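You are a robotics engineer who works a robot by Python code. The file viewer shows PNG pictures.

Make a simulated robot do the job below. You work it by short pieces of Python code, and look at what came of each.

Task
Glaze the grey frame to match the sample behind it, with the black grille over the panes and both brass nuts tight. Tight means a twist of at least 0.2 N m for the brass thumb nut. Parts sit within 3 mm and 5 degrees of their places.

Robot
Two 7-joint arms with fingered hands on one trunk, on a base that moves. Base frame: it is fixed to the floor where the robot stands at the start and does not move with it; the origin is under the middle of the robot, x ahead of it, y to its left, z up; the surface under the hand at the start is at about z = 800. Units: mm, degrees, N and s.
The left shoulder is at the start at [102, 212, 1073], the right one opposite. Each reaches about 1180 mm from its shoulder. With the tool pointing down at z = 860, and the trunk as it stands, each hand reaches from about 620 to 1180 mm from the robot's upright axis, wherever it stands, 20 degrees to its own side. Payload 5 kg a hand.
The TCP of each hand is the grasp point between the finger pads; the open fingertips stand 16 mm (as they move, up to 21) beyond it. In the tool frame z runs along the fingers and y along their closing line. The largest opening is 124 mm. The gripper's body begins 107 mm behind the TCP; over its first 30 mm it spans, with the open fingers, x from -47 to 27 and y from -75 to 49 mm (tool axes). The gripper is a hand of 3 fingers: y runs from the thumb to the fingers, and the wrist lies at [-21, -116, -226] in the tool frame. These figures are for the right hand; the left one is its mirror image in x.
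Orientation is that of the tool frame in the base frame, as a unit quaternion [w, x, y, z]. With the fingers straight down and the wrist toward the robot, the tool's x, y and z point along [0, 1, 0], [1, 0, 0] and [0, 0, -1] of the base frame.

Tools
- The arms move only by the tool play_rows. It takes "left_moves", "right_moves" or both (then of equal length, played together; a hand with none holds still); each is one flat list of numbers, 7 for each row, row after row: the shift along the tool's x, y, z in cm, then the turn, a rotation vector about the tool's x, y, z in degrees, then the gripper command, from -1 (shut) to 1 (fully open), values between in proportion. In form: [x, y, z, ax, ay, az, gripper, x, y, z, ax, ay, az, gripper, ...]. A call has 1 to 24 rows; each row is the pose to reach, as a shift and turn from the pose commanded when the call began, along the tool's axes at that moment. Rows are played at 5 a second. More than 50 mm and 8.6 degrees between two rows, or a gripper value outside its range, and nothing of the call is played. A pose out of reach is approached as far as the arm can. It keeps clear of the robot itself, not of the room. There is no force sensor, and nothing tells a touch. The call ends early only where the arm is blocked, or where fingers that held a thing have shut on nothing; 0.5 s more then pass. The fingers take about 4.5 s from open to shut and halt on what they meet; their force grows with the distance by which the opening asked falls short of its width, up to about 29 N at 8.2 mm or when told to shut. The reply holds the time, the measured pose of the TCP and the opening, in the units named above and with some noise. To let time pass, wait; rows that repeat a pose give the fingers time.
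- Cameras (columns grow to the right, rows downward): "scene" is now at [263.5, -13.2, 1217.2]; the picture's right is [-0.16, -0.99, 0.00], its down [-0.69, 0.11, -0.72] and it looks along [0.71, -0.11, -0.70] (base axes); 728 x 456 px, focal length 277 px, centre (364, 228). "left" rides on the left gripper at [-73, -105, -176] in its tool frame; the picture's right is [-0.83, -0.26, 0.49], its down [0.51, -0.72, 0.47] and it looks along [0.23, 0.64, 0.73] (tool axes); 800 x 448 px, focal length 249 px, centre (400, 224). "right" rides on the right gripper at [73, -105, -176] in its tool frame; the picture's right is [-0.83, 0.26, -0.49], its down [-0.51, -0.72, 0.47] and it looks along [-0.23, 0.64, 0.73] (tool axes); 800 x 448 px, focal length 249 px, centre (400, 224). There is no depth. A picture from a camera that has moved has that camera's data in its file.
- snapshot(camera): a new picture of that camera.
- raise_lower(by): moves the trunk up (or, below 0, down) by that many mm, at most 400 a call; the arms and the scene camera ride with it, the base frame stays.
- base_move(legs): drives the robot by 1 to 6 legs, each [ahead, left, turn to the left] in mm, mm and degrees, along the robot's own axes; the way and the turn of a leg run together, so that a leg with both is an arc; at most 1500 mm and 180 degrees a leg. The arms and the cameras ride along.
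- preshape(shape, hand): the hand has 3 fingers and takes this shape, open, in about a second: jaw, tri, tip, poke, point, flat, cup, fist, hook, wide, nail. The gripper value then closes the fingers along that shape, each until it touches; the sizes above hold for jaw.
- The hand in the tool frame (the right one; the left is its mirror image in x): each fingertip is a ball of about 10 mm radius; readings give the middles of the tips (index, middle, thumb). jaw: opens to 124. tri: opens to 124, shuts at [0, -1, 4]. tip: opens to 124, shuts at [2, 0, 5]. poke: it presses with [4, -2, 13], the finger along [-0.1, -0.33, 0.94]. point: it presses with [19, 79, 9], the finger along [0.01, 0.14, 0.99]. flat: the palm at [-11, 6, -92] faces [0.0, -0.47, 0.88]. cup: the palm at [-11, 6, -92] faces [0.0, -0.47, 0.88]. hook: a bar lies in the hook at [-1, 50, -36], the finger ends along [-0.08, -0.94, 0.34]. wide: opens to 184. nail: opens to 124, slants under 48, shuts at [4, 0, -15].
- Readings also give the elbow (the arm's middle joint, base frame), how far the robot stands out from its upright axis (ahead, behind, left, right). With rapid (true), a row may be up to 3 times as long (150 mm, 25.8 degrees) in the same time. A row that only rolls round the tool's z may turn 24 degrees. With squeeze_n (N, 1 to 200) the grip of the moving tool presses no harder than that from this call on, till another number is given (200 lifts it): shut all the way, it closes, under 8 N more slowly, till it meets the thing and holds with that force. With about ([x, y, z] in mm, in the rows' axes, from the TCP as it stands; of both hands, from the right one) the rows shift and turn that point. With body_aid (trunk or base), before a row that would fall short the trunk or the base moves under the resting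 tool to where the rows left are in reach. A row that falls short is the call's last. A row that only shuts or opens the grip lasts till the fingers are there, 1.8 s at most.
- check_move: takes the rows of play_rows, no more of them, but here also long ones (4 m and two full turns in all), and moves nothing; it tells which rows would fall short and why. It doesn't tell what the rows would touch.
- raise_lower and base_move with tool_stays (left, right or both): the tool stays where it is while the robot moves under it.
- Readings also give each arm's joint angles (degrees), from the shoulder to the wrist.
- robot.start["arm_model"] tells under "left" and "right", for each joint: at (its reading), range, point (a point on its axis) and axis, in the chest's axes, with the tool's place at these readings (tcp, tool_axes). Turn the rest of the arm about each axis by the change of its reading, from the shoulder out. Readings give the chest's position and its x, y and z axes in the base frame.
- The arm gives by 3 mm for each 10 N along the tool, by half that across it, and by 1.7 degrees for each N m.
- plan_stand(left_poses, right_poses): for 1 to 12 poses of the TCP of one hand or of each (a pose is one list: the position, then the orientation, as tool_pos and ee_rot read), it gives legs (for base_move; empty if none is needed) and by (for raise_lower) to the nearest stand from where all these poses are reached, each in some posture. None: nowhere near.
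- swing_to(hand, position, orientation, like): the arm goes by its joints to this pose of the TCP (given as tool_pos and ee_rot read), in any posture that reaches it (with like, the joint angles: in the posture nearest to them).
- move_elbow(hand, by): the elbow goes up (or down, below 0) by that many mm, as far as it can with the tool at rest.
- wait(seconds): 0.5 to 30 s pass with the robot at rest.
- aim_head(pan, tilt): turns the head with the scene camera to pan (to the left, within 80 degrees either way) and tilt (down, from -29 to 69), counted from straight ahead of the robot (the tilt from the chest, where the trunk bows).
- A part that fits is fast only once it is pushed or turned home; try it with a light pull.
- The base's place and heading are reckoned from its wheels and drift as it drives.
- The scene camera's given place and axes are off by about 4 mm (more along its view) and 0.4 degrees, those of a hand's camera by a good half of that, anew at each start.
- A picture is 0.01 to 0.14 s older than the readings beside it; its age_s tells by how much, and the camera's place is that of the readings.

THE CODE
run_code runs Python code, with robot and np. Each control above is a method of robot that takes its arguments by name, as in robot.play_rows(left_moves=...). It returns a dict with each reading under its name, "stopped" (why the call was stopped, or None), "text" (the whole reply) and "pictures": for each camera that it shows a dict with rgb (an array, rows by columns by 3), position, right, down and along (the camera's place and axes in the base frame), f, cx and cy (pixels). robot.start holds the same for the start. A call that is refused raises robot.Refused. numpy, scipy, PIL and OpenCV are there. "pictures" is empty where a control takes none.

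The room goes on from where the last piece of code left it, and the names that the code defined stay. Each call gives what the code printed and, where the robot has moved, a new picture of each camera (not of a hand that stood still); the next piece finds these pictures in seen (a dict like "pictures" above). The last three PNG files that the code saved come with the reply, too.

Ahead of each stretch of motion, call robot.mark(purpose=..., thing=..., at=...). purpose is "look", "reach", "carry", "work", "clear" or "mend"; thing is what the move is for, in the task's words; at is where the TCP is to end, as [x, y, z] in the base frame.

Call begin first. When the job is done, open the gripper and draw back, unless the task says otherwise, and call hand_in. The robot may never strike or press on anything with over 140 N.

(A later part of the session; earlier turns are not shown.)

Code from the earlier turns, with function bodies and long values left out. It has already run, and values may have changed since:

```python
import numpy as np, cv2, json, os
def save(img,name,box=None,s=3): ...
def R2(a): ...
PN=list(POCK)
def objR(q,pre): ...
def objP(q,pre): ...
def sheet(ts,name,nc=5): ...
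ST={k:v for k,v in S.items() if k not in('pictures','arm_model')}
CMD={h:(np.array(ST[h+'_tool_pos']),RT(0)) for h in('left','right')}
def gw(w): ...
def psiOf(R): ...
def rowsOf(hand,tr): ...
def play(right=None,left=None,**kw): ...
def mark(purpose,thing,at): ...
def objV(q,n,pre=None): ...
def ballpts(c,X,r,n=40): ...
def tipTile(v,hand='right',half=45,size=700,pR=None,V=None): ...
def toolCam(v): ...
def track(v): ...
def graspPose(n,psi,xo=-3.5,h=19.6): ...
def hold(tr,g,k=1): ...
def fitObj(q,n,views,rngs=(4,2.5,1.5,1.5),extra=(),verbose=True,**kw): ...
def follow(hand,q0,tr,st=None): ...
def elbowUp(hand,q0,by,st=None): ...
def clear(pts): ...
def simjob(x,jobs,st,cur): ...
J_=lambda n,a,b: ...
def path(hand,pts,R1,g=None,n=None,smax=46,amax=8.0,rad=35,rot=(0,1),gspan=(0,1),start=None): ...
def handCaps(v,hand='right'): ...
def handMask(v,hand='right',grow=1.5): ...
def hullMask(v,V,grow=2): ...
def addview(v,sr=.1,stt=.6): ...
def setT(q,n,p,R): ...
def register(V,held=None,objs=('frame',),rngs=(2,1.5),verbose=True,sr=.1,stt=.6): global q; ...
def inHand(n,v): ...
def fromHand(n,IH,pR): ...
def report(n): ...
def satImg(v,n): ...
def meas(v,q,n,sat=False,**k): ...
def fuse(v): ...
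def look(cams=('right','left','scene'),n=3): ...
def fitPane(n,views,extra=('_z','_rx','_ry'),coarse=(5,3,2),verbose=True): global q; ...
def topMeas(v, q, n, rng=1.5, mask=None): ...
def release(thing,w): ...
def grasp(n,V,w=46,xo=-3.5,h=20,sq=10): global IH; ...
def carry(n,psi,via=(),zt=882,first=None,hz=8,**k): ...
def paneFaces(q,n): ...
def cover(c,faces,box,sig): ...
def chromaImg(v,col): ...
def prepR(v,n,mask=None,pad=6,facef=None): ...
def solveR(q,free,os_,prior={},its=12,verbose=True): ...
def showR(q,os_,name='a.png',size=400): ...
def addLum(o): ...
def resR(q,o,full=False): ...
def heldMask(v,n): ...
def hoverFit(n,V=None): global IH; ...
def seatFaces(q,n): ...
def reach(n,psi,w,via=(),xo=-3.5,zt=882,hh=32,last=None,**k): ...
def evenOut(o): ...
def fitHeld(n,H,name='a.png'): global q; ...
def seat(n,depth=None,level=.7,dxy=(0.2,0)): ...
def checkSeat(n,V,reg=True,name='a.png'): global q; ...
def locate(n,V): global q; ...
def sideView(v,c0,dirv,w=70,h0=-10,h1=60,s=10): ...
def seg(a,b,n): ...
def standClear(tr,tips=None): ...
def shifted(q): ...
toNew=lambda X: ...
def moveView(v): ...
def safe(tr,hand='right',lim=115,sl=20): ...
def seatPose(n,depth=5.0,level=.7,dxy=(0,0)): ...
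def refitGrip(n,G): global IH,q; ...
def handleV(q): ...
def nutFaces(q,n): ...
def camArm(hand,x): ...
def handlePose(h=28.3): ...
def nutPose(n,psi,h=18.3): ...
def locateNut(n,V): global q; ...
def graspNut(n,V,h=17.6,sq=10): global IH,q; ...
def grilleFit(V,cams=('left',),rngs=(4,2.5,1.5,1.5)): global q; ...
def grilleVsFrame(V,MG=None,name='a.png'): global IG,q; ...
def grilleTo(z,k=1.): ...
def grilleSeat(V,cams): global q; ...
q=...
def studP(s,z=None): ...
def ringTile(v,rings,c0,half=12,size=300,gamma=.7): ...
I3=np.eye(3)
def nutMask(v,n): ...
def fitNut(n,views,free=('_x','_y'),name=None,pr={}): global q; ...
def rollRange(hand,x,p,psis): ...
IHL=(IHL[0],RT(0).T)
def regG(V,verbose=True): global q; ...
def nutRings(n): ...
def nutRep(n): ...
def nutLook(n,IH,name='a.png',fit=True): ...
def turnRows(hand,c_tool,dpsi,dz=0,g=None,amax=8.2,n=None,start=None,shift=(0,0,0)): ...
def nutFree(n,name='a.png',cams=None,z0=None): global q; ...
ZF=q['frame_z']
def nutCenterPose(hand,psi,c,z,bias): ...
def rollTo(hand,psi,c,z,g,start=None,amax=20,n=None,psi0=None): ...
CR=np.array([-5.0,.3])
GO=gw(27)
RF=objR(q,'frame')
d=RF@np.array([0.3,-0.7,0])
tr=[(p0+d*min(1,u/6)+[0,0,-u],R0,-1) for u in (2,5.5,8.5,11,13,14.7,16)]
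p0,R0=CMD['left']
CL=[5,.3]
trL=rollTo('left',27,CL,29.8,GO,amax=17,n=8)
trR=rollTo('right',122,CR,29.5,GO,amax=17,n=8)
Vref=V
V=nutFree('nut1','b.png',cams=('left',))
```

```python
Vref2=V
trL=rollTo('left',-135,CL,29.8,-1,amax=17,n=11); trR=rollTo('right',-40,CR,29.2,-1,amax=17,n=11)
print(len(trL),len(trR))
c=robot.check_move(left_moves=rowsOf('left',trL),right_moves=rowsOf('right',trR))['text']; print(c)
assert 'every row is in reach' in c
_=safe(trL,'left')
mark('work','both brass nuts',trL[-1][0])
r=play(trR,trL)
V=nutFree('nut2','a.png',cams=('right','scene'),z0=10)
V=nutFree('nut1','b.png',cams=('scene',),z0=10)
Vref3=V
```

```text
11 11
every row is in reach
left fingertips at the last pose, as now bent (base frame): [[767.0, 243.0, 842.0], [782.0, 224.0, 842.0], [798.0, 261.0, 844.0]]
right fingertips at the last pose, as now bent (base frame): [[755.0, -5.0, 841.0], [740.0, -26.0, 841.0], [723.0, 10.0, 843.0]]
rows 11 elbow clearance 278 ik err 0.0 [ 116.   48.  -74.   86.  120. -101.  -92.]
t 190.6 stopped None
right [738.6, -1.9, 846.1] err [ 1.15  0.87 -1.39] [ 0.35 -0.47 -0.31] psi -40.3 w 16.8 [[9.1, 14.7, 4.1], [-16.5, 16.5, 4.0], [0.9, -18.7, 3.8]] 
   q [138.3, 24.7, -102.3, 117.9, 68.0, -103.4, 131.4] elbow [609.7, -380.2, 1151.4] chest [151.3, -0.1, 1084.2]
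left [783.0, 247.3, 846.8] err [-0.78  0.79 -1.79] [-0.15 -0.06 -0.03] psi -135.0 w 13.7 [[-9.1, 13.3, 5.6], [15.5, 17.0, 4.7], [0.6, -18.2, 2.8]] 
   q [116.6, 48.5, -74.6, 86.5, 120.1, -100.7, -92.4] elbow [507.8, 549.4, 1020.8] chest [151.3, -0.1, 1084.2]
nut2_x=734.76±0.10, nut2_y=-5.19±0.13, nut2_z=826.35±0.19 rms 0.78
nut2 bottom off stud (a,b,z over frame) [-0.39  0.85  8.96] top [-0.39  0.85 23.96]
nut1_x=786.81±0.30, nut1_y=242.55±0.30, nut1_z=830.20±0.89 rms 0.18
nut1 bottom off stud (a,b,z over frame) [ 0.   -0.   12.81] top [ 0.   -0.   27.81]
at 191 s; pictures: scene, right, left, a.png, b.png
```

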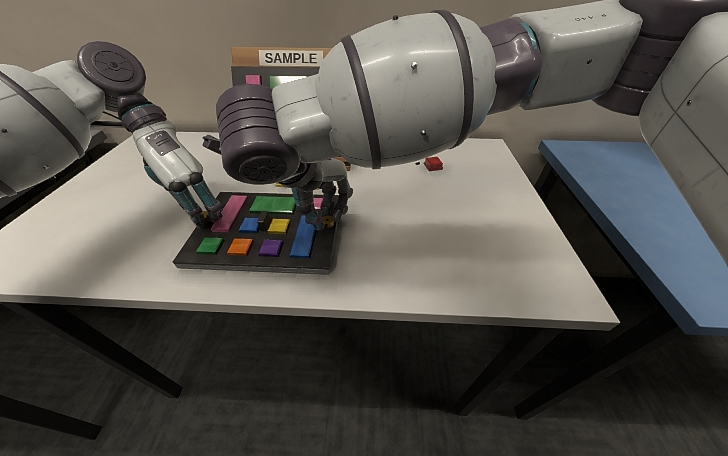

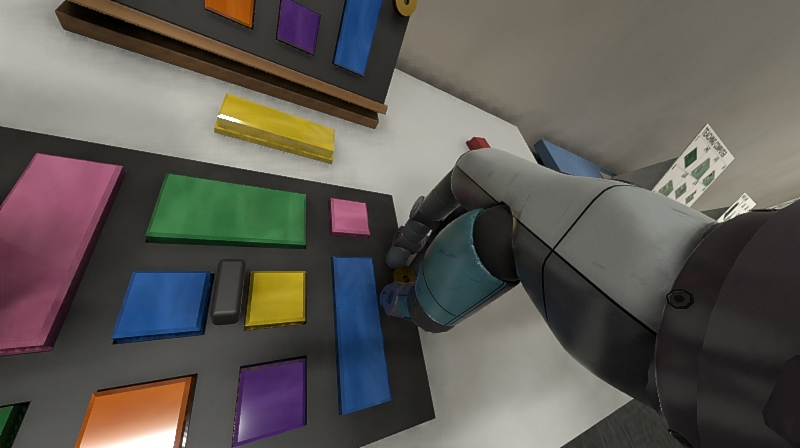

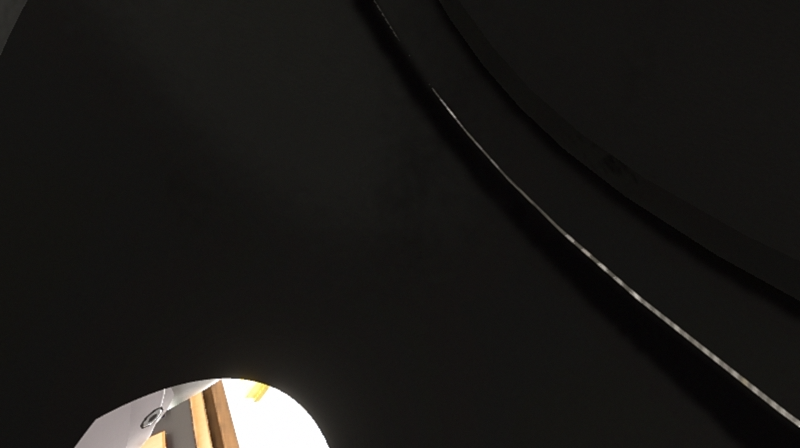

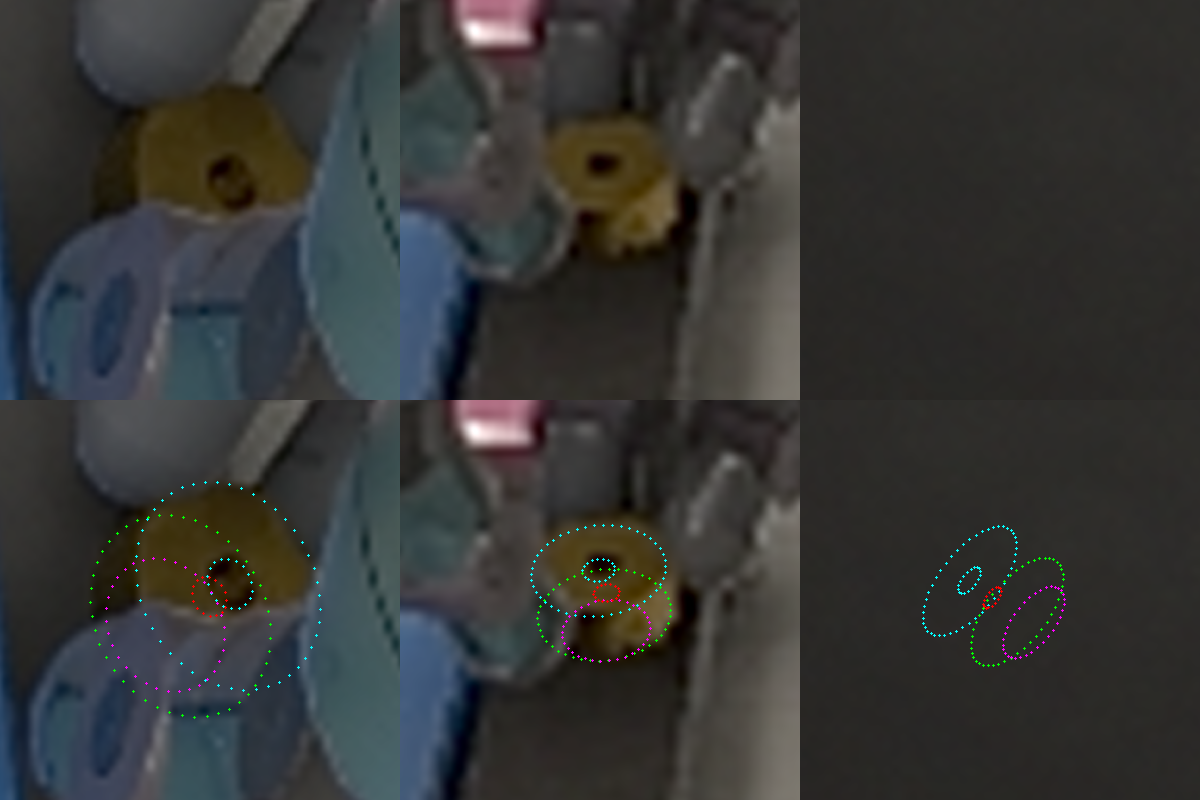

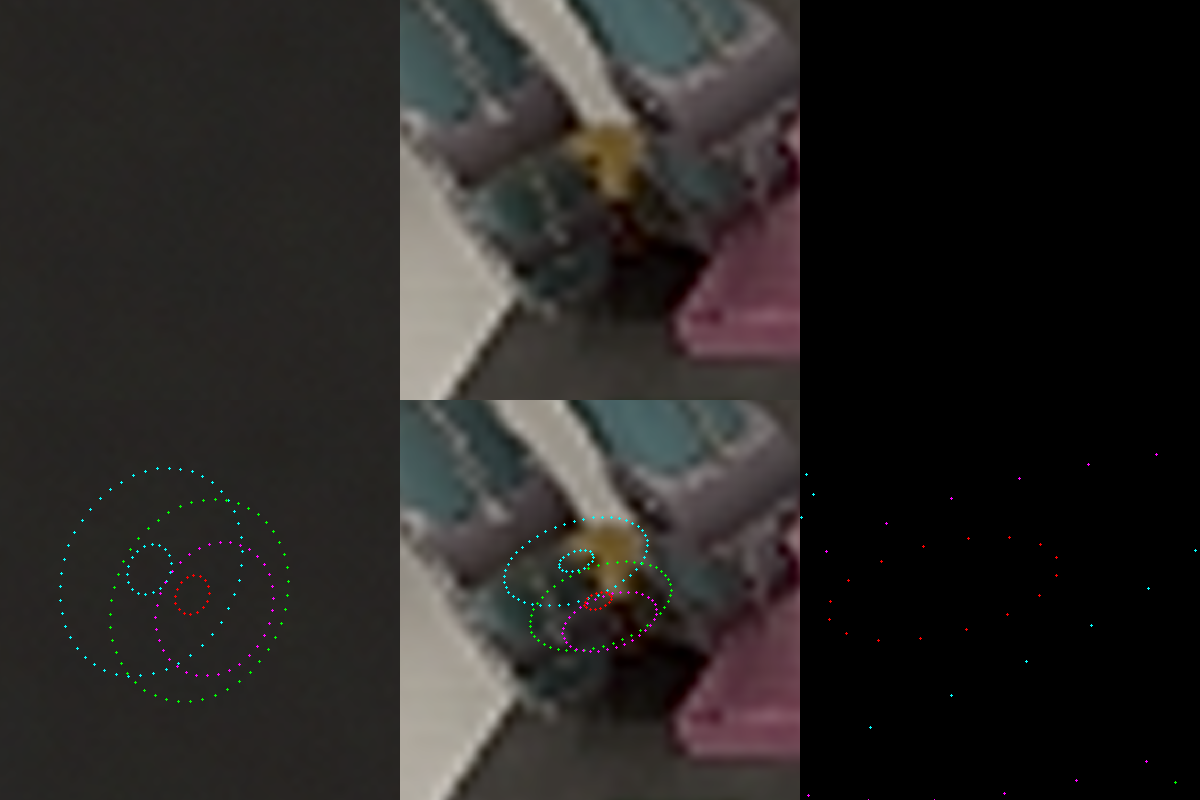

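```python
print(ST['text'])
for h in ('right','left'): print(h,[j['range'] for j in robot.start['arm_model'][h]['joints']] if 'joints' in robot.start['arm_model'][h] else robot.start['arm_model'][h].keys())
for ps in (35,45,55,65):
    t=rollTo('left',ps,CL,29.8,GO,amax=17); print(ps,len(t),robot.check_move(left_moves=rowsOf('left',t))['text'].split('\n')[0])
for ps in (-50,-60,-70):
    t=rollTo('right',ps,CR,29.8,GO,amax=17); print(ps,len(t),robot.check_move(right_moves=rowsOf('right',t))['text'].split('\n')[0])
```

```text
time_s: 190.6
left_tool_pos: [783.0, 247.3, 846.8]
left_ee_rot: [0.001, 0.924, -0.383, 0.001]
left_grip_width: 13.7
left_shape: jaw
left_fingertips: [[-9.1, 13.3, 5.6], [15.5, 17.0, 4.7], [0.6, -18.2, 2.8]]
left_joint angles: [116.6, 48.5, -74.6, 86.5, 120.1, -100.7, -92.4]
left_elbow: [507.8, 549.4, 1020.8]
right_tool_pos: [738.6, -1.9, 846.1]
right_ee_rot: [-0.001, 0.907, 0.42, 0.005]
right_grip_width: 16.8
right_shape: jaw
right_fingertips: [[9.1, 14.7, 4.1], [-16.5, 16.5, 4.0], [0.9, -18.7, 3.8]]
right_joint angles: [138.3, 24.7, -102.3, 117.9, 68.0, -103.4, 131.4]
right_elbow: [609.7, -380.2, 1151.4]
left joints allow a turn about the tool's z of: [90.0, -180.0]
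right joints allow a turn about the tool's z of: [50.0, -290.0]
trunk travel left (down, up): [-261.0, 302.0]
robot x, y, heading: [64.7, -1.5, -0.1]
stands out: [880.0, 299.0, 636.0, 457.0]
chest position: [151.3, -0.1, 1084.2]
chest axes: [[0.8004, 0.0003, -0.5995], [-0.0006, 1.0, -0.0003], [0.5995, 0.0007, 0.8004]]
head pan, tilt: [-9.1, 44.2]
right dict_keys(['at', 'range', 'point', 'axis', 'slides', 'tcp', 'tool_axes'])
left dict_keys(['at', 'range', 'point', 'axis', 'slides', 'tcp', 'tool_axes'])
35 12 every row is in reach
45 12 every row is in reach
55 13 left hand would fall short: row 12, 13 (row 12: joint 6, 7 at its end (1 is at the shoulder); short by 3.0 mm and 83.0 degrees; the last pose is in reach with the trunk moved by -50.0 mm; with body_aid the robot looks for a place from which the rows are in reach)
65 14 left hand would fall short: row 13, 14 (row 13: joint 6, 7 at its end (1 is at the shoulder); short by 1.0 mm and 74.0 degrees; the last pose is in reach with the trunk moved by -50.0 mm; with body_aid the robot looks for a place from which the rows are in reach)
-50 2 every row is in reach
-60 2 every row is in reach
-70 2 every row is in reach
at 191 s; pictures: scene
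```

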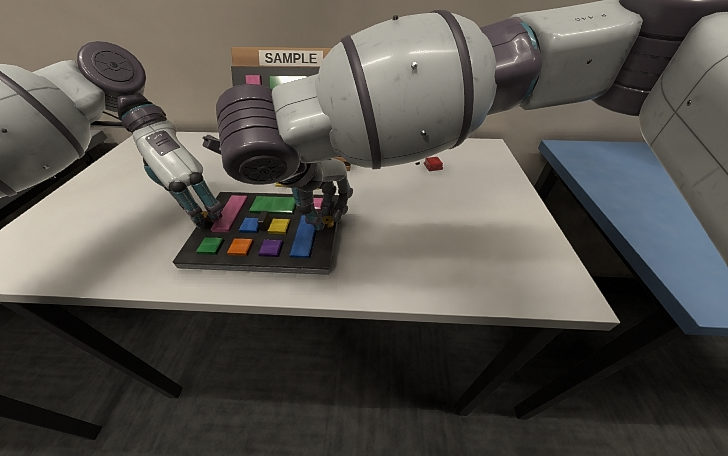

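```python
print(robot.start['arm_model']['left']['range'],robot.start['arm_model']['right']['range'])
def camArm(hand,p,R,el):
    m=np.array([1 if hand=='right' else -1,1,1]); w=p+R@(m*[-21,-116,-226]); c=p+R@(m*[73,-105,-176]); d=el-w; t=np.clip((c-w)@d/(d@d),0,1)
    return np.linalg.norm(c-w-t*d),t*np.linalg.norm(d)
for h,ps,c in(('left',45,CL),('right',150,CR),('right',-75,CR)):
    t=rollTo(h,ps,c,29.8,GO,amax=10); o=follow(h,ST[h+'_joint angles'],t)
    for a,b in zip(t,o): print(h,round(psiOf(a[1])),np.round(camArm(h,a[0],a[1],b[1])),b[0].round(),b[1].round(),round(b[2],1))
```

```text
[[-66.0, 170.0], [-23.0, 147.0], [-147.0, 147.0], [2.0, 144.0], [-164.0, 164.0], [-115.0, 115.0], [-172.0, 172.0]] [[-66.0, 170.0], [-23.0, 147.0], [-147.0, 147.0], [2.0, 144.0], [-164.0, 164.0], [-115.0, 115.0], [-172.0, 172.0]]
left -132 [ 39. 100.] [117.  49. -74.  87. 120. -99. -90.] [ 503.  551. 1021.] 0.0
left -122 [40. 99.] [116.  51. -74.  89. 120. -93. -82.] [ 489.  564. 1021.] 0.0
left -112 [47. 96.] [116.  54. -74.  92. 119. -87. -74.] [ 474.  577. 1022.] 0.0
left -103 [58. 90.] [115.  56. -74.  95. 118. -81. -66.] [ 458.  590. 1023.] 0.0
left -93 [70. 81.] [115.  58. -74.  98. 115. -76. -57.] [ 443.  601. 1026.] 0.0
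left -84 [82. 68.] [115.  61. -75. 101. 112. -70. -47.] [ 429.  612. 1029.] 0.0
left -74 [93. 53.] [116.  63. -76. 104. 107. -65. -37.] [ 415.  620. 1032.] 0.0
left -64 [101.  36.] [116.  64. -77. 108. 101. -61. -25.] [ 404.  627. 1037.] 0.0
left -55 [106.  17.] [117.  65. -78. 111.  94. -58. -11.] [ 396.  632. 1040.] 0.0
left -45 [107.   0.] [118.  66. -79. 114.  86. -57.   3.] [ 391.  635. 1043.] 0.0
left -35 [107.   0.] [118.  66. -79. 116.  78. -58.  17.] [ 389.  636. 1045.] 0.0
left -26 [107.   0.] [118.  66. -80. 119.  70. -61.  31.] [ 392.  635. 1045.] 0.0
left -16 [107.   0.] [119.  65. -80. 121.  64. -66.  44.] [ 398.  631. 1045.] 0.0
left -6 [107.   0.] [119.  64. -80. 122.  59. -71.  55.] [ 408.  625. 1044.] 0.0
left 3 [107.   0.] [119.  62. -80. 123.  55. -78.  66.] [ 421.  618. 1042.] 0.0
left 13 [107.   0.] [119.  60. -81. 123.  52. -85.  76.] [ 436.  608. 1041.] 0.0
left 22 [107.   0.] [119.  57. -81. 123.  51. -92.  85.] [ 453.  596. 1040.] 0.0
left 32 [107.   0.] [119.  55. -81. 122.  51. -99.  94.] [ 469.  583. 1038.] 0.0
left 42 [107.   0.] [ 119.   52.  -81.  120.   51. -105.  102.] [ 485.  569. 1036.] 0.0
left 45 [107.   0.] [ 119.   51.  -81.  119.   52. -108.  105.] [ 490.  564. 1035.] 0.0
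right -37 [107.   0.] [ 139.   25. -102.  119.   67. -102.  128.] [ 607. -385. 1157.] 0.0
right -27 [107.   0.] [ 139.   28. -103.  121.   64.  -97.  120.] [ 599. -402. 1159.] 0.0
right -17 [107.   0.] [ 140.   30. -103.  123.   61.  -91.  112.] [ 590. -421. 1160.] 0.0
right -8 [107.   0.] [ 140.   33. -104.  124.   59.  -85.  103.] [ 580. -440. 1159.] 0.0
right 2 [107.   0.] [ 140.   35. -104.  125.   57.  -79.   94.] [ 570. -459. 1157.] 0.0
right 12 [107.   0.] [ 140.   38. -104.  126.   57.  -72.   84.] [ 559. -477. 1155.] 0.0
right 21 [107.   0.] [ 140.   40. -105.  125.   59.  -65.   74.] [ 549. -492. 1152.] 0.0
right 31 [107.   0.] [ 140.   42. -105.  124.   62.  -58.   62.] [ 540. -504. 1151.] 0.0
right 41 [107.   0.] [ 140.   43. -105.  123.   67.  -52.   50.] [ 533. -513. 1150.] 0.0
right 50 [107.   0.] [ 140.   44. -106.  121.   75.  -47.   35.] [ 528. -518. 1149.] 0.0
right 60 [107.   0.] [ 140.   44. -105.  119.   84.  -44.   18.] [ 527. -521. 1146.] 0.0
right 69 [107.   0.] [ 138.   44. -104.  116.   94.  -44.    1.] [ 529. -521. 1137.] 0.0
right 79 [107.   9.] [ 136.   44. -101.  113.  103.  -47.  -15.] [ 533. -518. 1124.] 0.0
right 89 [103.  29.] [134.  43. -98. 110. 110. -51. -29.] [ 540. -512. 1111.] 0.0
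right 98 [96. 47.] [132.  42. -96. 107. 116. -57. -41.] [ 548. -503. 1100.] 0.0
right 108 [87. 62.] [130.  40. -94. 104. 120. -62. -52.] [ 557. -491. 1091.] 0.0
right 118 [77. 75.] [129.  38. -93. 100. 123. -69. -62.] [ 567. -477. 1085.] 0.0
right 127 [66. 84.] [128.  36. -92.  97. 126. -75. -71.] [ 577. -461. 1081.] 0.0
right 137 [57. 90.] [128.  33. -91.  95. 127. -81. -79.] [ 587. -444. 1078.] 0.0
right 147 [52. 94.] [128.  31. -91.  92. 128. -87. -87.] [ 596. -427. 1077.] 0.0
right 150 [51. 94.] [127.  30. -91.  91. 128. -89. -89.] [ 599. -421. 1077.] 0.0
right -43 [107.   0.] [ 138.   24. -102.  117.   70. -105.  133.] [ 611. -374. 1154.] 0.0
right -53 [107.   0.] [ 137.   22. -101.  114.   74. -109.  141.] [ 617. -360. 1149.] 0.0
right -62 [107.   0.] [ 137.   21. -100.  111.   78. -113.  149.] [ 622. -347. 1144.] 0.0
right -72 [107.   0.] [ 136.   19. -100.  108.   83. -115.  157.] [ 626. -336. 1142.] 0.0
right -75 [107.   0.] [ 137.   19. -101.  107.   85. -115.  160.] [ 626. -332. 1146.] 0.0
at 191 s; pictures: none, as the robot has not moved
```

```python
def crop(v,c,half,size=500,gamma=.7):
    s=size/(2*half); x0,y0=c[0]-half,c[1]-half
    return cv2.warpAffine((255*(v['rgbf']/255)**gamma).astype(np.uint8),np.array([[s,0,-x0*s+.5*s-.5],[0,s,-y0*s+.5*s-.5]]),(size,size),flags=cv2.INTER_CUBIC)
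sheet([crop(Vref['left'],(204,180),25),crop(Vref['left'],(312,46),25),crop(Vref['right'],(556,131),25),crop(Vref3['right'],(405,15),25),crop(Vref['scene'],(238,111),15),crop(Vref['right'],(221,70),25)],'a.png',3)
print([k for k in q if k.startswith('sam') or k.startswith('s_') or k.startswith('nut') or k.startswith('n_') or k.startswith('st')][:60])
```

```text
['n_r', 'n_rc', 'n_h1', 'n_h', 'n_rh', 'nut2_x', 'nut2_y', 'nut2_z', 'nut2_yaw', 'nut2_rx', 'nut2_ry', 'nut1_x', 'nut1_y', 'nut1_z', 'nut1_yaw', 'nut1_rx', 'nut1_ry', 'st_b', 'st_h', 'st_r']
at 191 s; pictures: a.png
```

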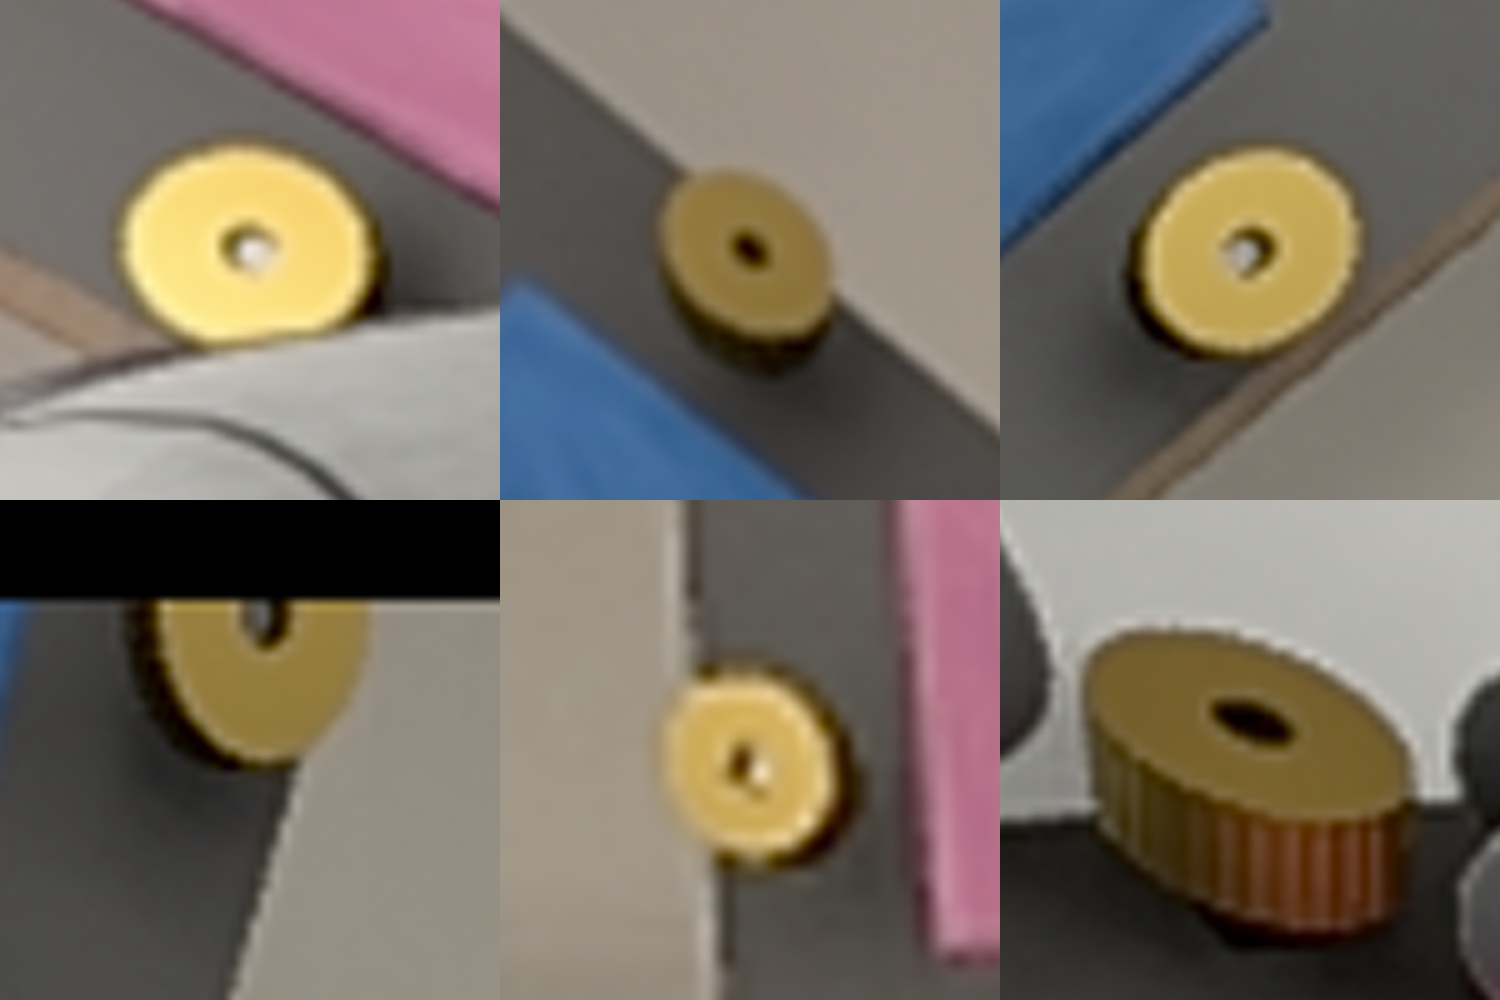

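```python
save((255*(Vref['left']['rgbf']/255)**.8).astype(np.uint8),'a.png',(110,0,390,200),5)
save((255*(Vref['right']['rgbf']/255)**.8).astype(np.uint8),'b.png',(360,0,640,170),5)
print(PN); print({k:round(q[k],1) for k in q if k.startswith('g_') or k.startswith('gr') or k.startswith('n_') or k.startswith('st_')})
RF=objR(q,'frame')
for n in PN: print(n,((objV(q,n)-objP(q,'frame'))@RF)[-8:].round(1).tolist())
print(((objV(q,'grille')-objP(q,'frame'))@RF).round(1)[:8])
```

```text
['pinkL', 'greenL', 'pinkS', 'blueS', 'yellowS', 'blueL', 'greenS', 'orangeS', 'purpleS']
{'grille_x': np.float64(760.8), 'grille_y': np.float64(118.5), 'grille_z': np.float64(822.4), 'grille_yaw': np.float64(-11.7), 'greenL_x': np.float64(817.8), 'greenL_y': np.float64(106.8), 'greenL_z': np.float64(811.5), 'greenL_yaw': np.float64(-11.8), 'greenS_x': np.float64(714.6), 'greenS_y': np.float64(217.0), 'greenS_z': np.float64(811.3), 'greenS_yaw': np.float64(-12.0), 'greenL_rx': np.float64(0.1), 'greenL_ry': np.float64(0.1), 'greenS_rx': np.float64(-0.8), 'greenS_ry': np.float64(0.2), 'n_r': 12, 'n_rc': 8, 'n_h1': 4, 'n_h': 15, 'n_rh': 2.9, 'grille_rx': 0, 'grille_ry': 0, 'st_b': 127, 'st_h': 18, 'st_r': 2.5}
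pinkL [[82.5, 105.2, 0.3], [-25.0, 105.2, 0.0], [-25.0, 69.7, 0.8], [82.5, 69.7, 1.1], [82.4, 105.5, 13.8], [-25.1, 105.5, 13.5], [-25.0, 70.0, 14.3], [82.5, 70.1, 14.6]]
greenL [[82.8, 47.2, 0.6], [33.3, 47.2, 0.7], [33.3, -46.3, 0.5], [82.8, -46.3, 0.4], [82.8, 47.2, 14.1], [33.3, 47.2, 14.2], [33.3, -46.3, 14.0], [82.8, -46.3, 13.9]]
pinkS [[82.7, -68.7, 0.6], [47.2, -68.9, 0.2], [47.5, -104.4, 0.9], [83.0, -104.2, 1.3], [82.6, -68.4, 14.1], [47.1, -68.7, 13.7], [47.3, -104.2, 14.4], [82.8, -103.9, 14.8]]
blueS [[11.2, 46.9, 0.2], [-24.3, 46.9, 0.2], [-24.3, 11.4, 0.8], [11.2, 11.4, 0.7], [11.2, 47.1, 13.7], [-24.3, 47.1, 13.7], [-24.3, 11.6, 14.3], [11.2, 11.6, 14.2]]
yellowS [[11.1, -46.5, 0.9], [11.2, -11.0, 0.5], [-24.3, -10.9, 0.3], [-24.4, -46.4, 0.6], [11.0, -46.4, 14.4], [11.1, -10.9, 14.0], [-24.4, -10.8, 13.8], [-24.5, -46.3, 14.1]]
blueL [[24.8, -68.5, 0.4], [-82.7, -68.6, 0.3], [-82.6, -104.1, 0.6], [24.9, -104.0, 0.8], [24.8, -68.4, 13.9], [-82.7, -68.5, 13.8], [-82.7, -104.0, 14.1], [24.8, -103.9, 14.3]]
greenS [[-47.6, 105.0, 0.1], [-83.1, 105.1, 0.2], [-83.2, 69.6, 0.7], [-47.7, 69.5, 0.6], [-47.5, 105.2, 13.6], [-83.0, 105.3, 13.7], [-83.1, 69.8, 14.2], [-47.6, 69.7, 14.1]]
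orangeS [[-47.8, 11.7, 1.0], [-47.9, 47.2, 0.2], [-83.4, 47.1, 0.1], [-83.3, 11.6, 0.8], [-47.9, 12.0, 14.5], [-48.0, 47.5, 13.7], [-83.4, 47.4, 13.6], [-83.4, 11.9, 14.3]]
purpleS [[-47.7, -11.6, 0.4], [-83.2, -11.2, 0.0], [-83.5, -46.7, 1.0], [-48.0, -47.0, 1.4], [-47.8, -11.2, 13.9], [-83.3, -10.8, 13.5], [-83.7, -46.3, 14.5], [-48.2, -46.7, 14.9]]
[[ 103.5  142.2    5. ]
 [-104.3  141.9    5. ]
 [-103.8 -141.8    5. ]
 [ 104.  -141.5    5. ]
 [ 103.5  142.2    0.2]
 [-104.3  141.9    0.2]
 [-103.8 -141.8    0.2]
 [ 104.  -141.5    0.2]]
at 191 s; pictures: a.png, b.png
```

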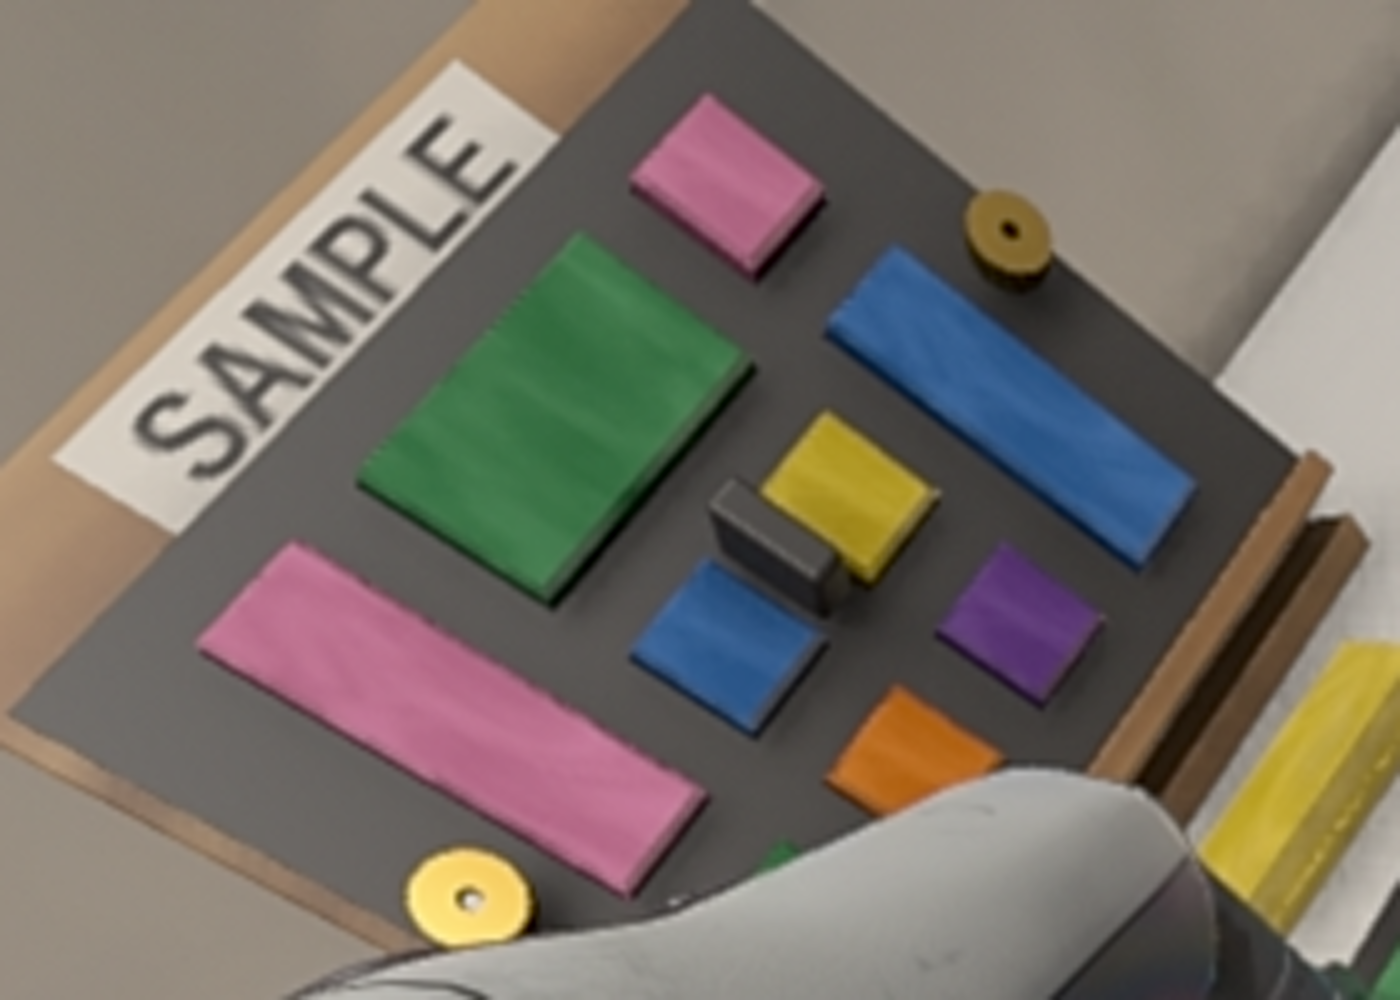

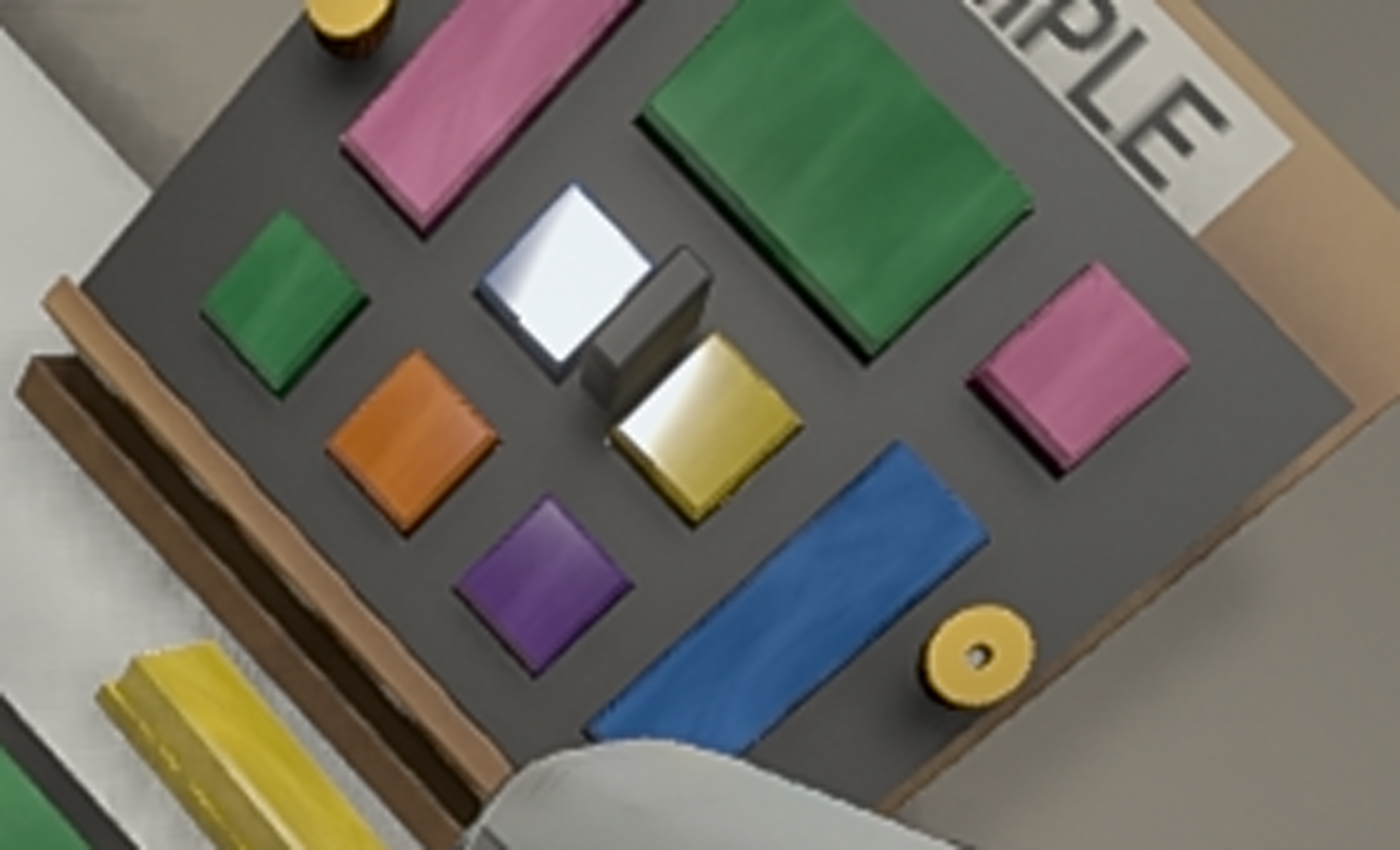

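```python
uv=np.array([(708,92),(826,190),(752,275),(629,183),(580,232),(755,362),(550,603),(357,478),(296,540),(709,795),(629,896),(196,642),(895,244),(1197,485),(1139,568),(824,326)])/5+[110,0]
ab=np.array([(82.75,-104.75),(47.25,-104.75),(47.25,-69.25),(82.75,-69.25),(82.75,-46.75),(33.25,-46.75),(33.25,46.75),(82.75,46.75),(82.75,69.25),(-24.75,69.25),(-24.75,104.75),(82.75,104.75),(24.75,-104.75),(-82.75,-104.75),(-82.75,-69.25),(24.75,-69.25)])
v=Vref['left']; K=np.array([[v['f'],0,v['cx']],[0,v['f'],v['cy']],[0,0,1.]])
P=np.c_[ab,np.full(16,12.)]
ok,rv_,tv_=cv2.solvePnP(P,uv,K,None,flags=cv2.SOLVEPNP_SQPNP); rv_,tv_=cv2.solvePnPRefineLM(P,uv,K,None,rv_,tv_)
pr=lambda X:(cv2.projectPoints(np.array(X,float),rv_,tv_,K,None)[0][:,0]-[110,0])*5
print(np.abs(pr(P)-(uv-[110,0])*5).mean())
for z in (18,20,22,24,26): print(z,pr([[0,-127,z],[0,127,z]]).round())
print(pr([[104,142,5],[104,-142,5]]))
```

```text
1.6234169345660074
18 [[1009.  243.]
 [ 478.  905.]]
20 [[1010.  239.]
 [ 475.  903.]]
22 [[1010.  234.]
 [ 473.  902.]]
24 [[1011.  230.]
 [ 471.  900.]]
26 [[1011.  225.]
 [ 468.  899.]]
[[  6.45 717.91]
 [716.79 -23.73]]
at 191 s; pictures: none, as the robot has not moved
```

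```python
def nutZ(V,n,cams,z0=10):
    s=1 if n=='nut1' else -1; out=[]
    import io,contextlib
    for c in cams:
        setT(q,n,studP(s,z0),I3)
        try:
            with contextlib.redirect_stdout(io.StringIO()): fitNut(n,[V[c]],('_z',),None,{})
            out.append(round(q[n+'_z']-ZF,2))
        except Exception as e: out.append(None)
    return out
def measZ(V=None,z0=10):
    if V is None: V=look(n=5); regG(V,False)
    print('right nut',nutZ(V,'nut2',('right','scene'),z0),'left nut',nutZ(V,'nut1',('left','scene'),z0)); return V
def both(psR,zR,psL,zL,g,pre=None,post=None,amax=17,**kw):
    a=rollTo('right',psR,CR,zR,g,amax=amax); b=rollTo('left',psL,CL,zL,g,amax=amax); n=max(len(a),len(b))
    a=rollTo('right',psR,CR,zR,g,amax=amax,n=n); b=rollTo('left',psL,CL,zL,g,amax=amax,n=n)
    if pre is not None: a=[(*CMD['right'],pre)]+a; b=[(*CMD['left'],pre)]+b
    if post is not None: a=hold(a,post); b=hold(b,post)
    c=robot.check_move(left_moves=rowsOf('left',b),right_moves=rowsOf('right',a))['text']; assert 'every row is in reach' in c,c
    mark('work','both brass nuts',a[-1][0]); return play(a,b,**kw)
measZ(Vref);measZ(Vref2);measZ(Vref3)
HIST=[]
r=both(122,29.2,40,29.5,GO,pre=GO,post=-1)
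V=measZ(); HIST.append(V)
```

```text
right nut [np.float64(9.7), None] left nut [np.float64(11.02), np.float64(10.66)]
right nut [np.float64(10.17), np.float64(10.62)] left nut [np.float64(10.94), np.float64(6.3)]
right nut [np.float64(7.35), np.float64(9.99)] left nut [np.float64(10.0), np.float64(12.8)]
t 196.0 stopped None
right [729.8, -9.3, 846.0] err [-0.58  0.4  -1.49] [ 0.31 -0.27 -0.2 ] psi 121.8 w 15.2 [[9.6, 13.9, 3.8], [-15.2, 17.9, 4.3], [-0.5, -19.2, 3.9]] 
   q [127.0, 37.2, -90.3, 99.4, 123.1, -71.7, -65.2] elbow [570.2, -470.7, 1073.9] chest [151.5, -0.4, 1083.8]
left [789.9, 238.9, 847.1] err [-0.19  0.16 -1.19] [ 0.06 -0.15 -0.05] psi 39.9 w 16.0 [[-9.1, 13.3, 5.6], [16.4, 15.2, 4.9], [1.4, -21.3, 3.4]] 
   q [119.0, 52.8, -80.5, 120.4, 50.8, -104.2, 100.6] elbow [484.7, 570.7, 1033.8] chest [151.5, -0.4, 1083.8]
right nut [np.float64(9.66), np.float64(10.2)] left nut [np.float64(9.93), np.float64(9.89)]
at 196 s; pictures: scene, right, left
```

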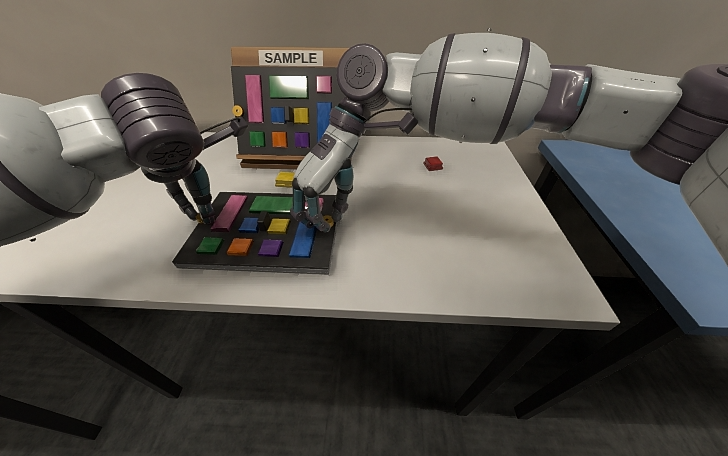

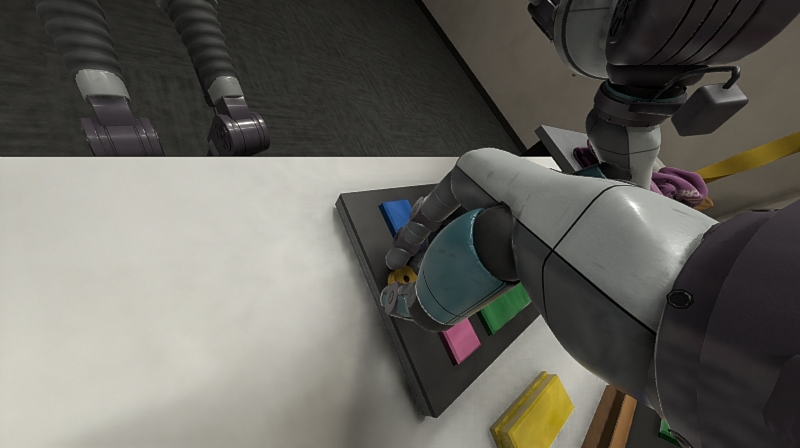

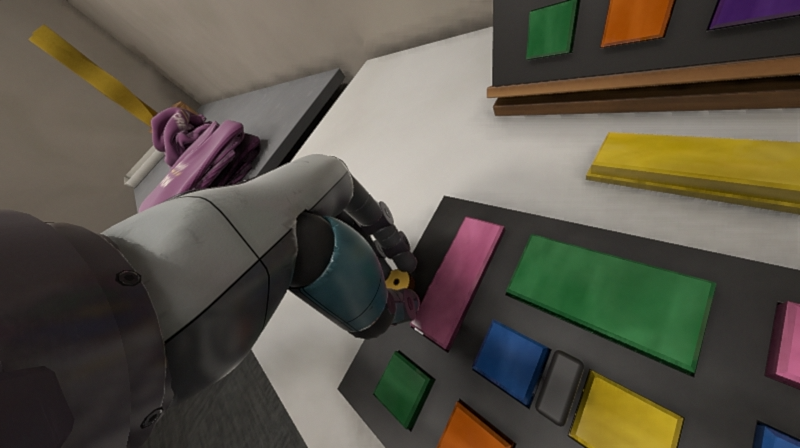

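```python
r=both(-55,29.0,-105,29.2,-1)
V=measZ(); HIST.append(V)
print(track(V['right']),track(V['left']))
```

```text
t 199.1 stopped None
right [738.8, -3.5, 844.6] err [ 0.41  0.18 -2.69] [ 0.25 -0.4  -0.09] psi -55.1 w 15.5 [[9.0, 13.2, 4.4], [-16.1, 16.6, 4.9], [-0.8, -19.2, 2.8]] 
   q [145.6, 19.6, -109.8, 113.4, 80.0, -101.6, 145.4] elbow [610.0, -339.2, 1208.7] chest [152.8, -0.5, 1082.0]
left [781.6, 243.6, 846.4] err [-0.75 -0.74 -1.59] [-0.24 -0.08 -0.17] psi -105.2 w 14.1 [[-9.1, 13.3, 5.6], [16.4, 15.2, 4.9], [2.1, -20.3, 2.2]] 
   q [116.5, 55.9, -75.2, 94.3, 119.0, -82.0, -68.3] elbow [460.0, 589.1, 1024.6] chest [152.8, -0.5, 1082.0]
right nut [np.float64(7.78), np.float64(9.31)] left nut [np.float64(9.45), np.float64(9.87)]
(array([ 0.46,  0.37, -2.5 ]), array([ 0.27, -0.41, -0.05])) (array([-0.94, -0.66, -1.51]), array([-0.29, -0.05, -0.15]))
at 199 s; pictures: scene, right, left
```

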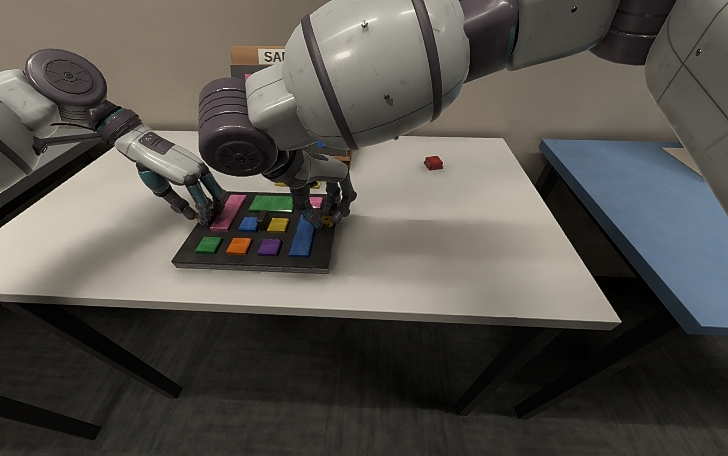

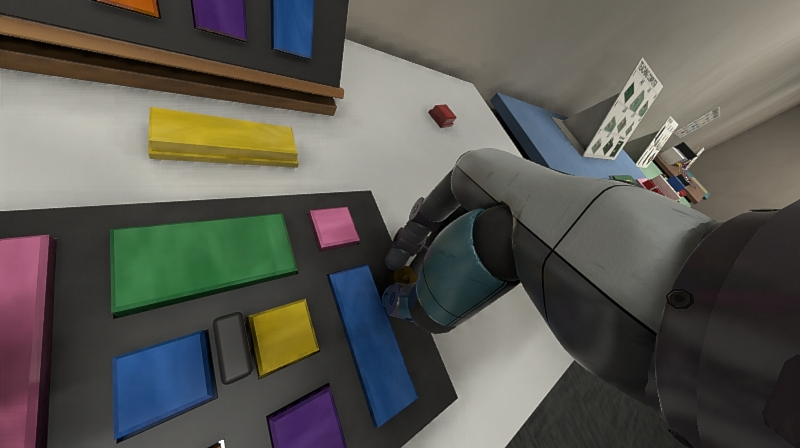

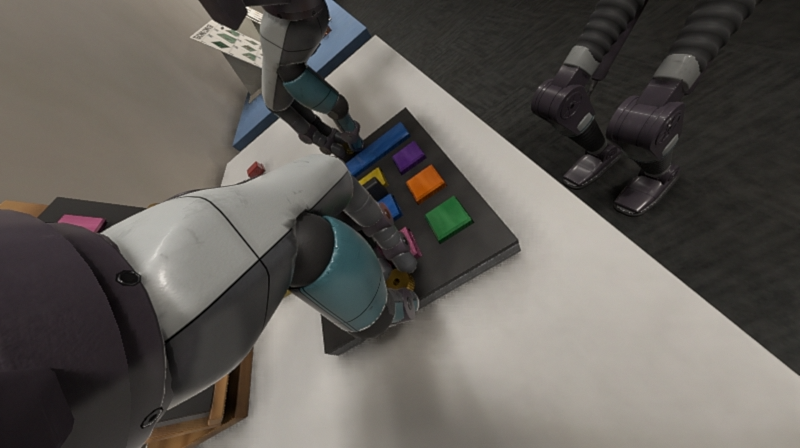

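```python
def arc(tr,h):
    n=len(tr); return [(p+[0,0,h*min(1,(i+1)/1.5,(n-1-i)/2)],R,g) for i,(p,R,g) in enumerate(tr)]
def both(psR,zR,psL,zL,g,pre=None,post=None,amax=17,up=0,**kw):
    a=rollTo('right',psR,CR,zR,g,amax=amax); b=rollTo('left',psL,CL,zL,g,amax=amax); n=max(len(a),len(b))
    a=arc(rollTo('right',psR,CR,zR,g,amax=amax,n=n),up); b=arc(rollTo('left',psL,CL,zL,g,amax=amax,n=n),up)
    if pre is not None: a=[(*CMD['right'],pre)]+a; b=[(*CMD['left'],pre)]+b
    if post is not None: a=hold(a,post); b=hold(b,post)
    c=robot.check_move(left_moves=rowsOf('left',b),right_moves=rowsOf('right',a))['text']; assert 'every row is in reach' in c,c
    mark('work','both brass nuts',a[-1][0]); return play(a,b,**kw)
GO=gw(25)
r=both(122,29.2,40,29.5,GO,pre=GO,post=-1,up=1.6)
V=measZ(z0=9.3); HIST.append(V)
```

```text
t 204.9 stopped None
right [731.1, -9.2, 846.0] err [ 0.72  0.5  -1.49] [ 0.09 -0.33 -0.2 ] psi 121.8 w 14.8 [[8.5, 13.9, 5.6], [-16.3, 17.8, 4.4], [0.0, -18.6, 4.0]] 
   q [130.0, 37.0, -94.5, 99.3, 125.5, -69.5, -66.7] elbow [573.0, -468.6, 1093.4] chest [150.8, -0.5, 1086.2]
left [789.7, 238.5, 848.3] err [-0.39 -0.24  0.01] [-0.15 -0.06 -0.16] psi 39.8 w 13.9 [[-9.1, 13.3, 5.6], [16.5, 15.5, 4.9], [-0.3, -19.7, 3.4]] 
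   q [119.7, 52.9, -81.5, 120.2, 51.4, -103.5, 100.9] elbow [483.2, 573.8, 1038.9] chest [150.8, -0.5, 1086.2]
right nut [np.float64(9.23), np.float64(9.86)] left nut [np.float64(8.82), np.float64(8.85)]
at 205 s; pictures: scene, right, left
```

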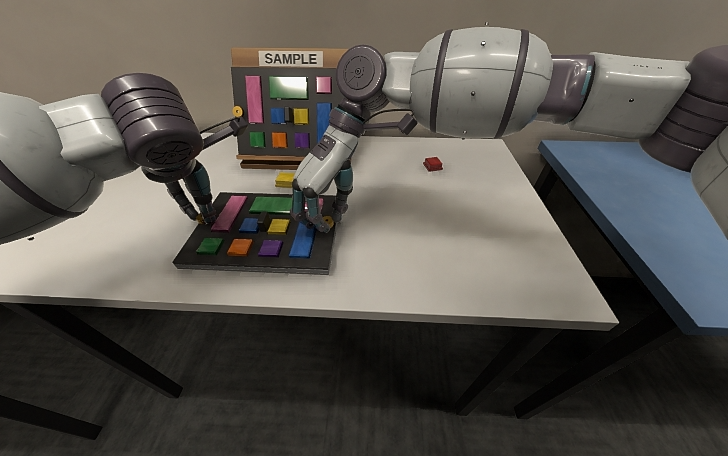

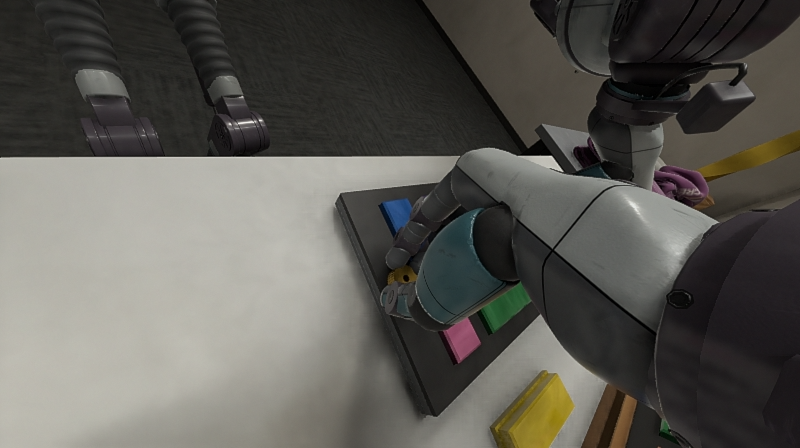

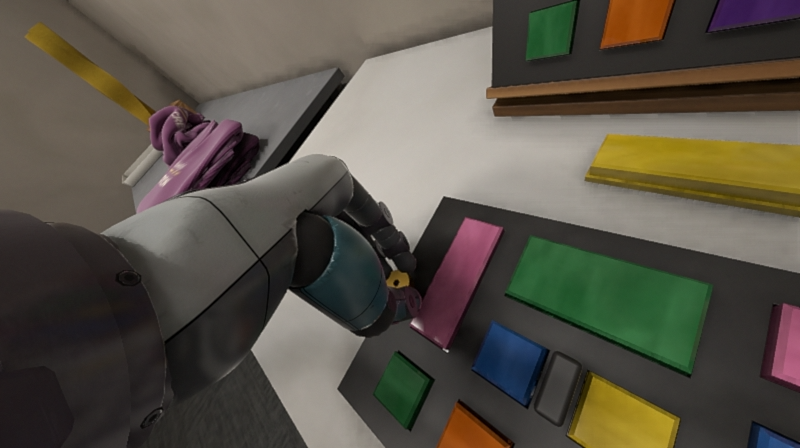

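```python
r=both(-45,29.2,-105,29.2,-1)
V=measZ(z0=9); HIST.append(V)
print(track(V['right']),track(V['left']))
def nutCrop(v,h,half=20,size=400):
    c=(403,277) if h=='right' else (399,280); x0,y0=c[0]-half,c[1]-half; s=size/(2*half)
    im=v['rgbf']; g=200/np.percentile(im[c[1]-6:c[1]+6,c[0]-8:c[0]+8,0],80)
    return cv2.warpAffine(np.clip(im*g,0,255).astype(np.uint8),np.array([[s,0,-x0*s+.5*s-.5],[0,s,-y0*s+.5*s-.5]]),(size,size),flags=cv2.INTER_CUBIC)
sheet([nutCrop(W[h],h) for h in('right','left') for W in HIST[-4:]],'a.png',4)
```

```text
t 207.8 stopped None
right [736.6, -0.5, 845.8] err [-1.19  2.55 -1.69] [ 0.11 -0.57 -0.23] psi -45.2 w 13.1 [[8.5, 13.0, 5.7], [-16.3, 17.8, 4.4], [0.0, -18.6, 4.0]] 
   q [142.4, 22.4, -106.6, 116.5, 72.7, -101.6, 137.2] elbow [607.9, -359.3, 1183.8] chest [151.5, 0.5, 1084.7]
left [781.0, 244.2, 848.3] err [-1.35 -0.14  0.31] [-0.24 -0.08 -0.06] psi -105.1 w 13.9 [[-7.7, 12.3, 3.4], [15.6, 15.7, 5.7], [-0.6, -19.2, 2.9]] 
   q [117.8, 56.2, -77.3, 94.4, 119.8, -81.0, -68.9] elbow [460.3, 590.1, 1031.2] chest [151.5, 0.5, 1084.7]
right nut [np.float64(6.27), np.float64(8.85)] left nut [np.float64(9.14), np.float64(8.53)]
(array([-0.83,  2.5 , -1.83]), array([ 0.17, -0.59, -0.28])) (array([-1.16, -0.14,  0.12]), array([-0.25, -0.11, -0.08]))
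at 208 s; pictures: scene, right, left, a.png
```

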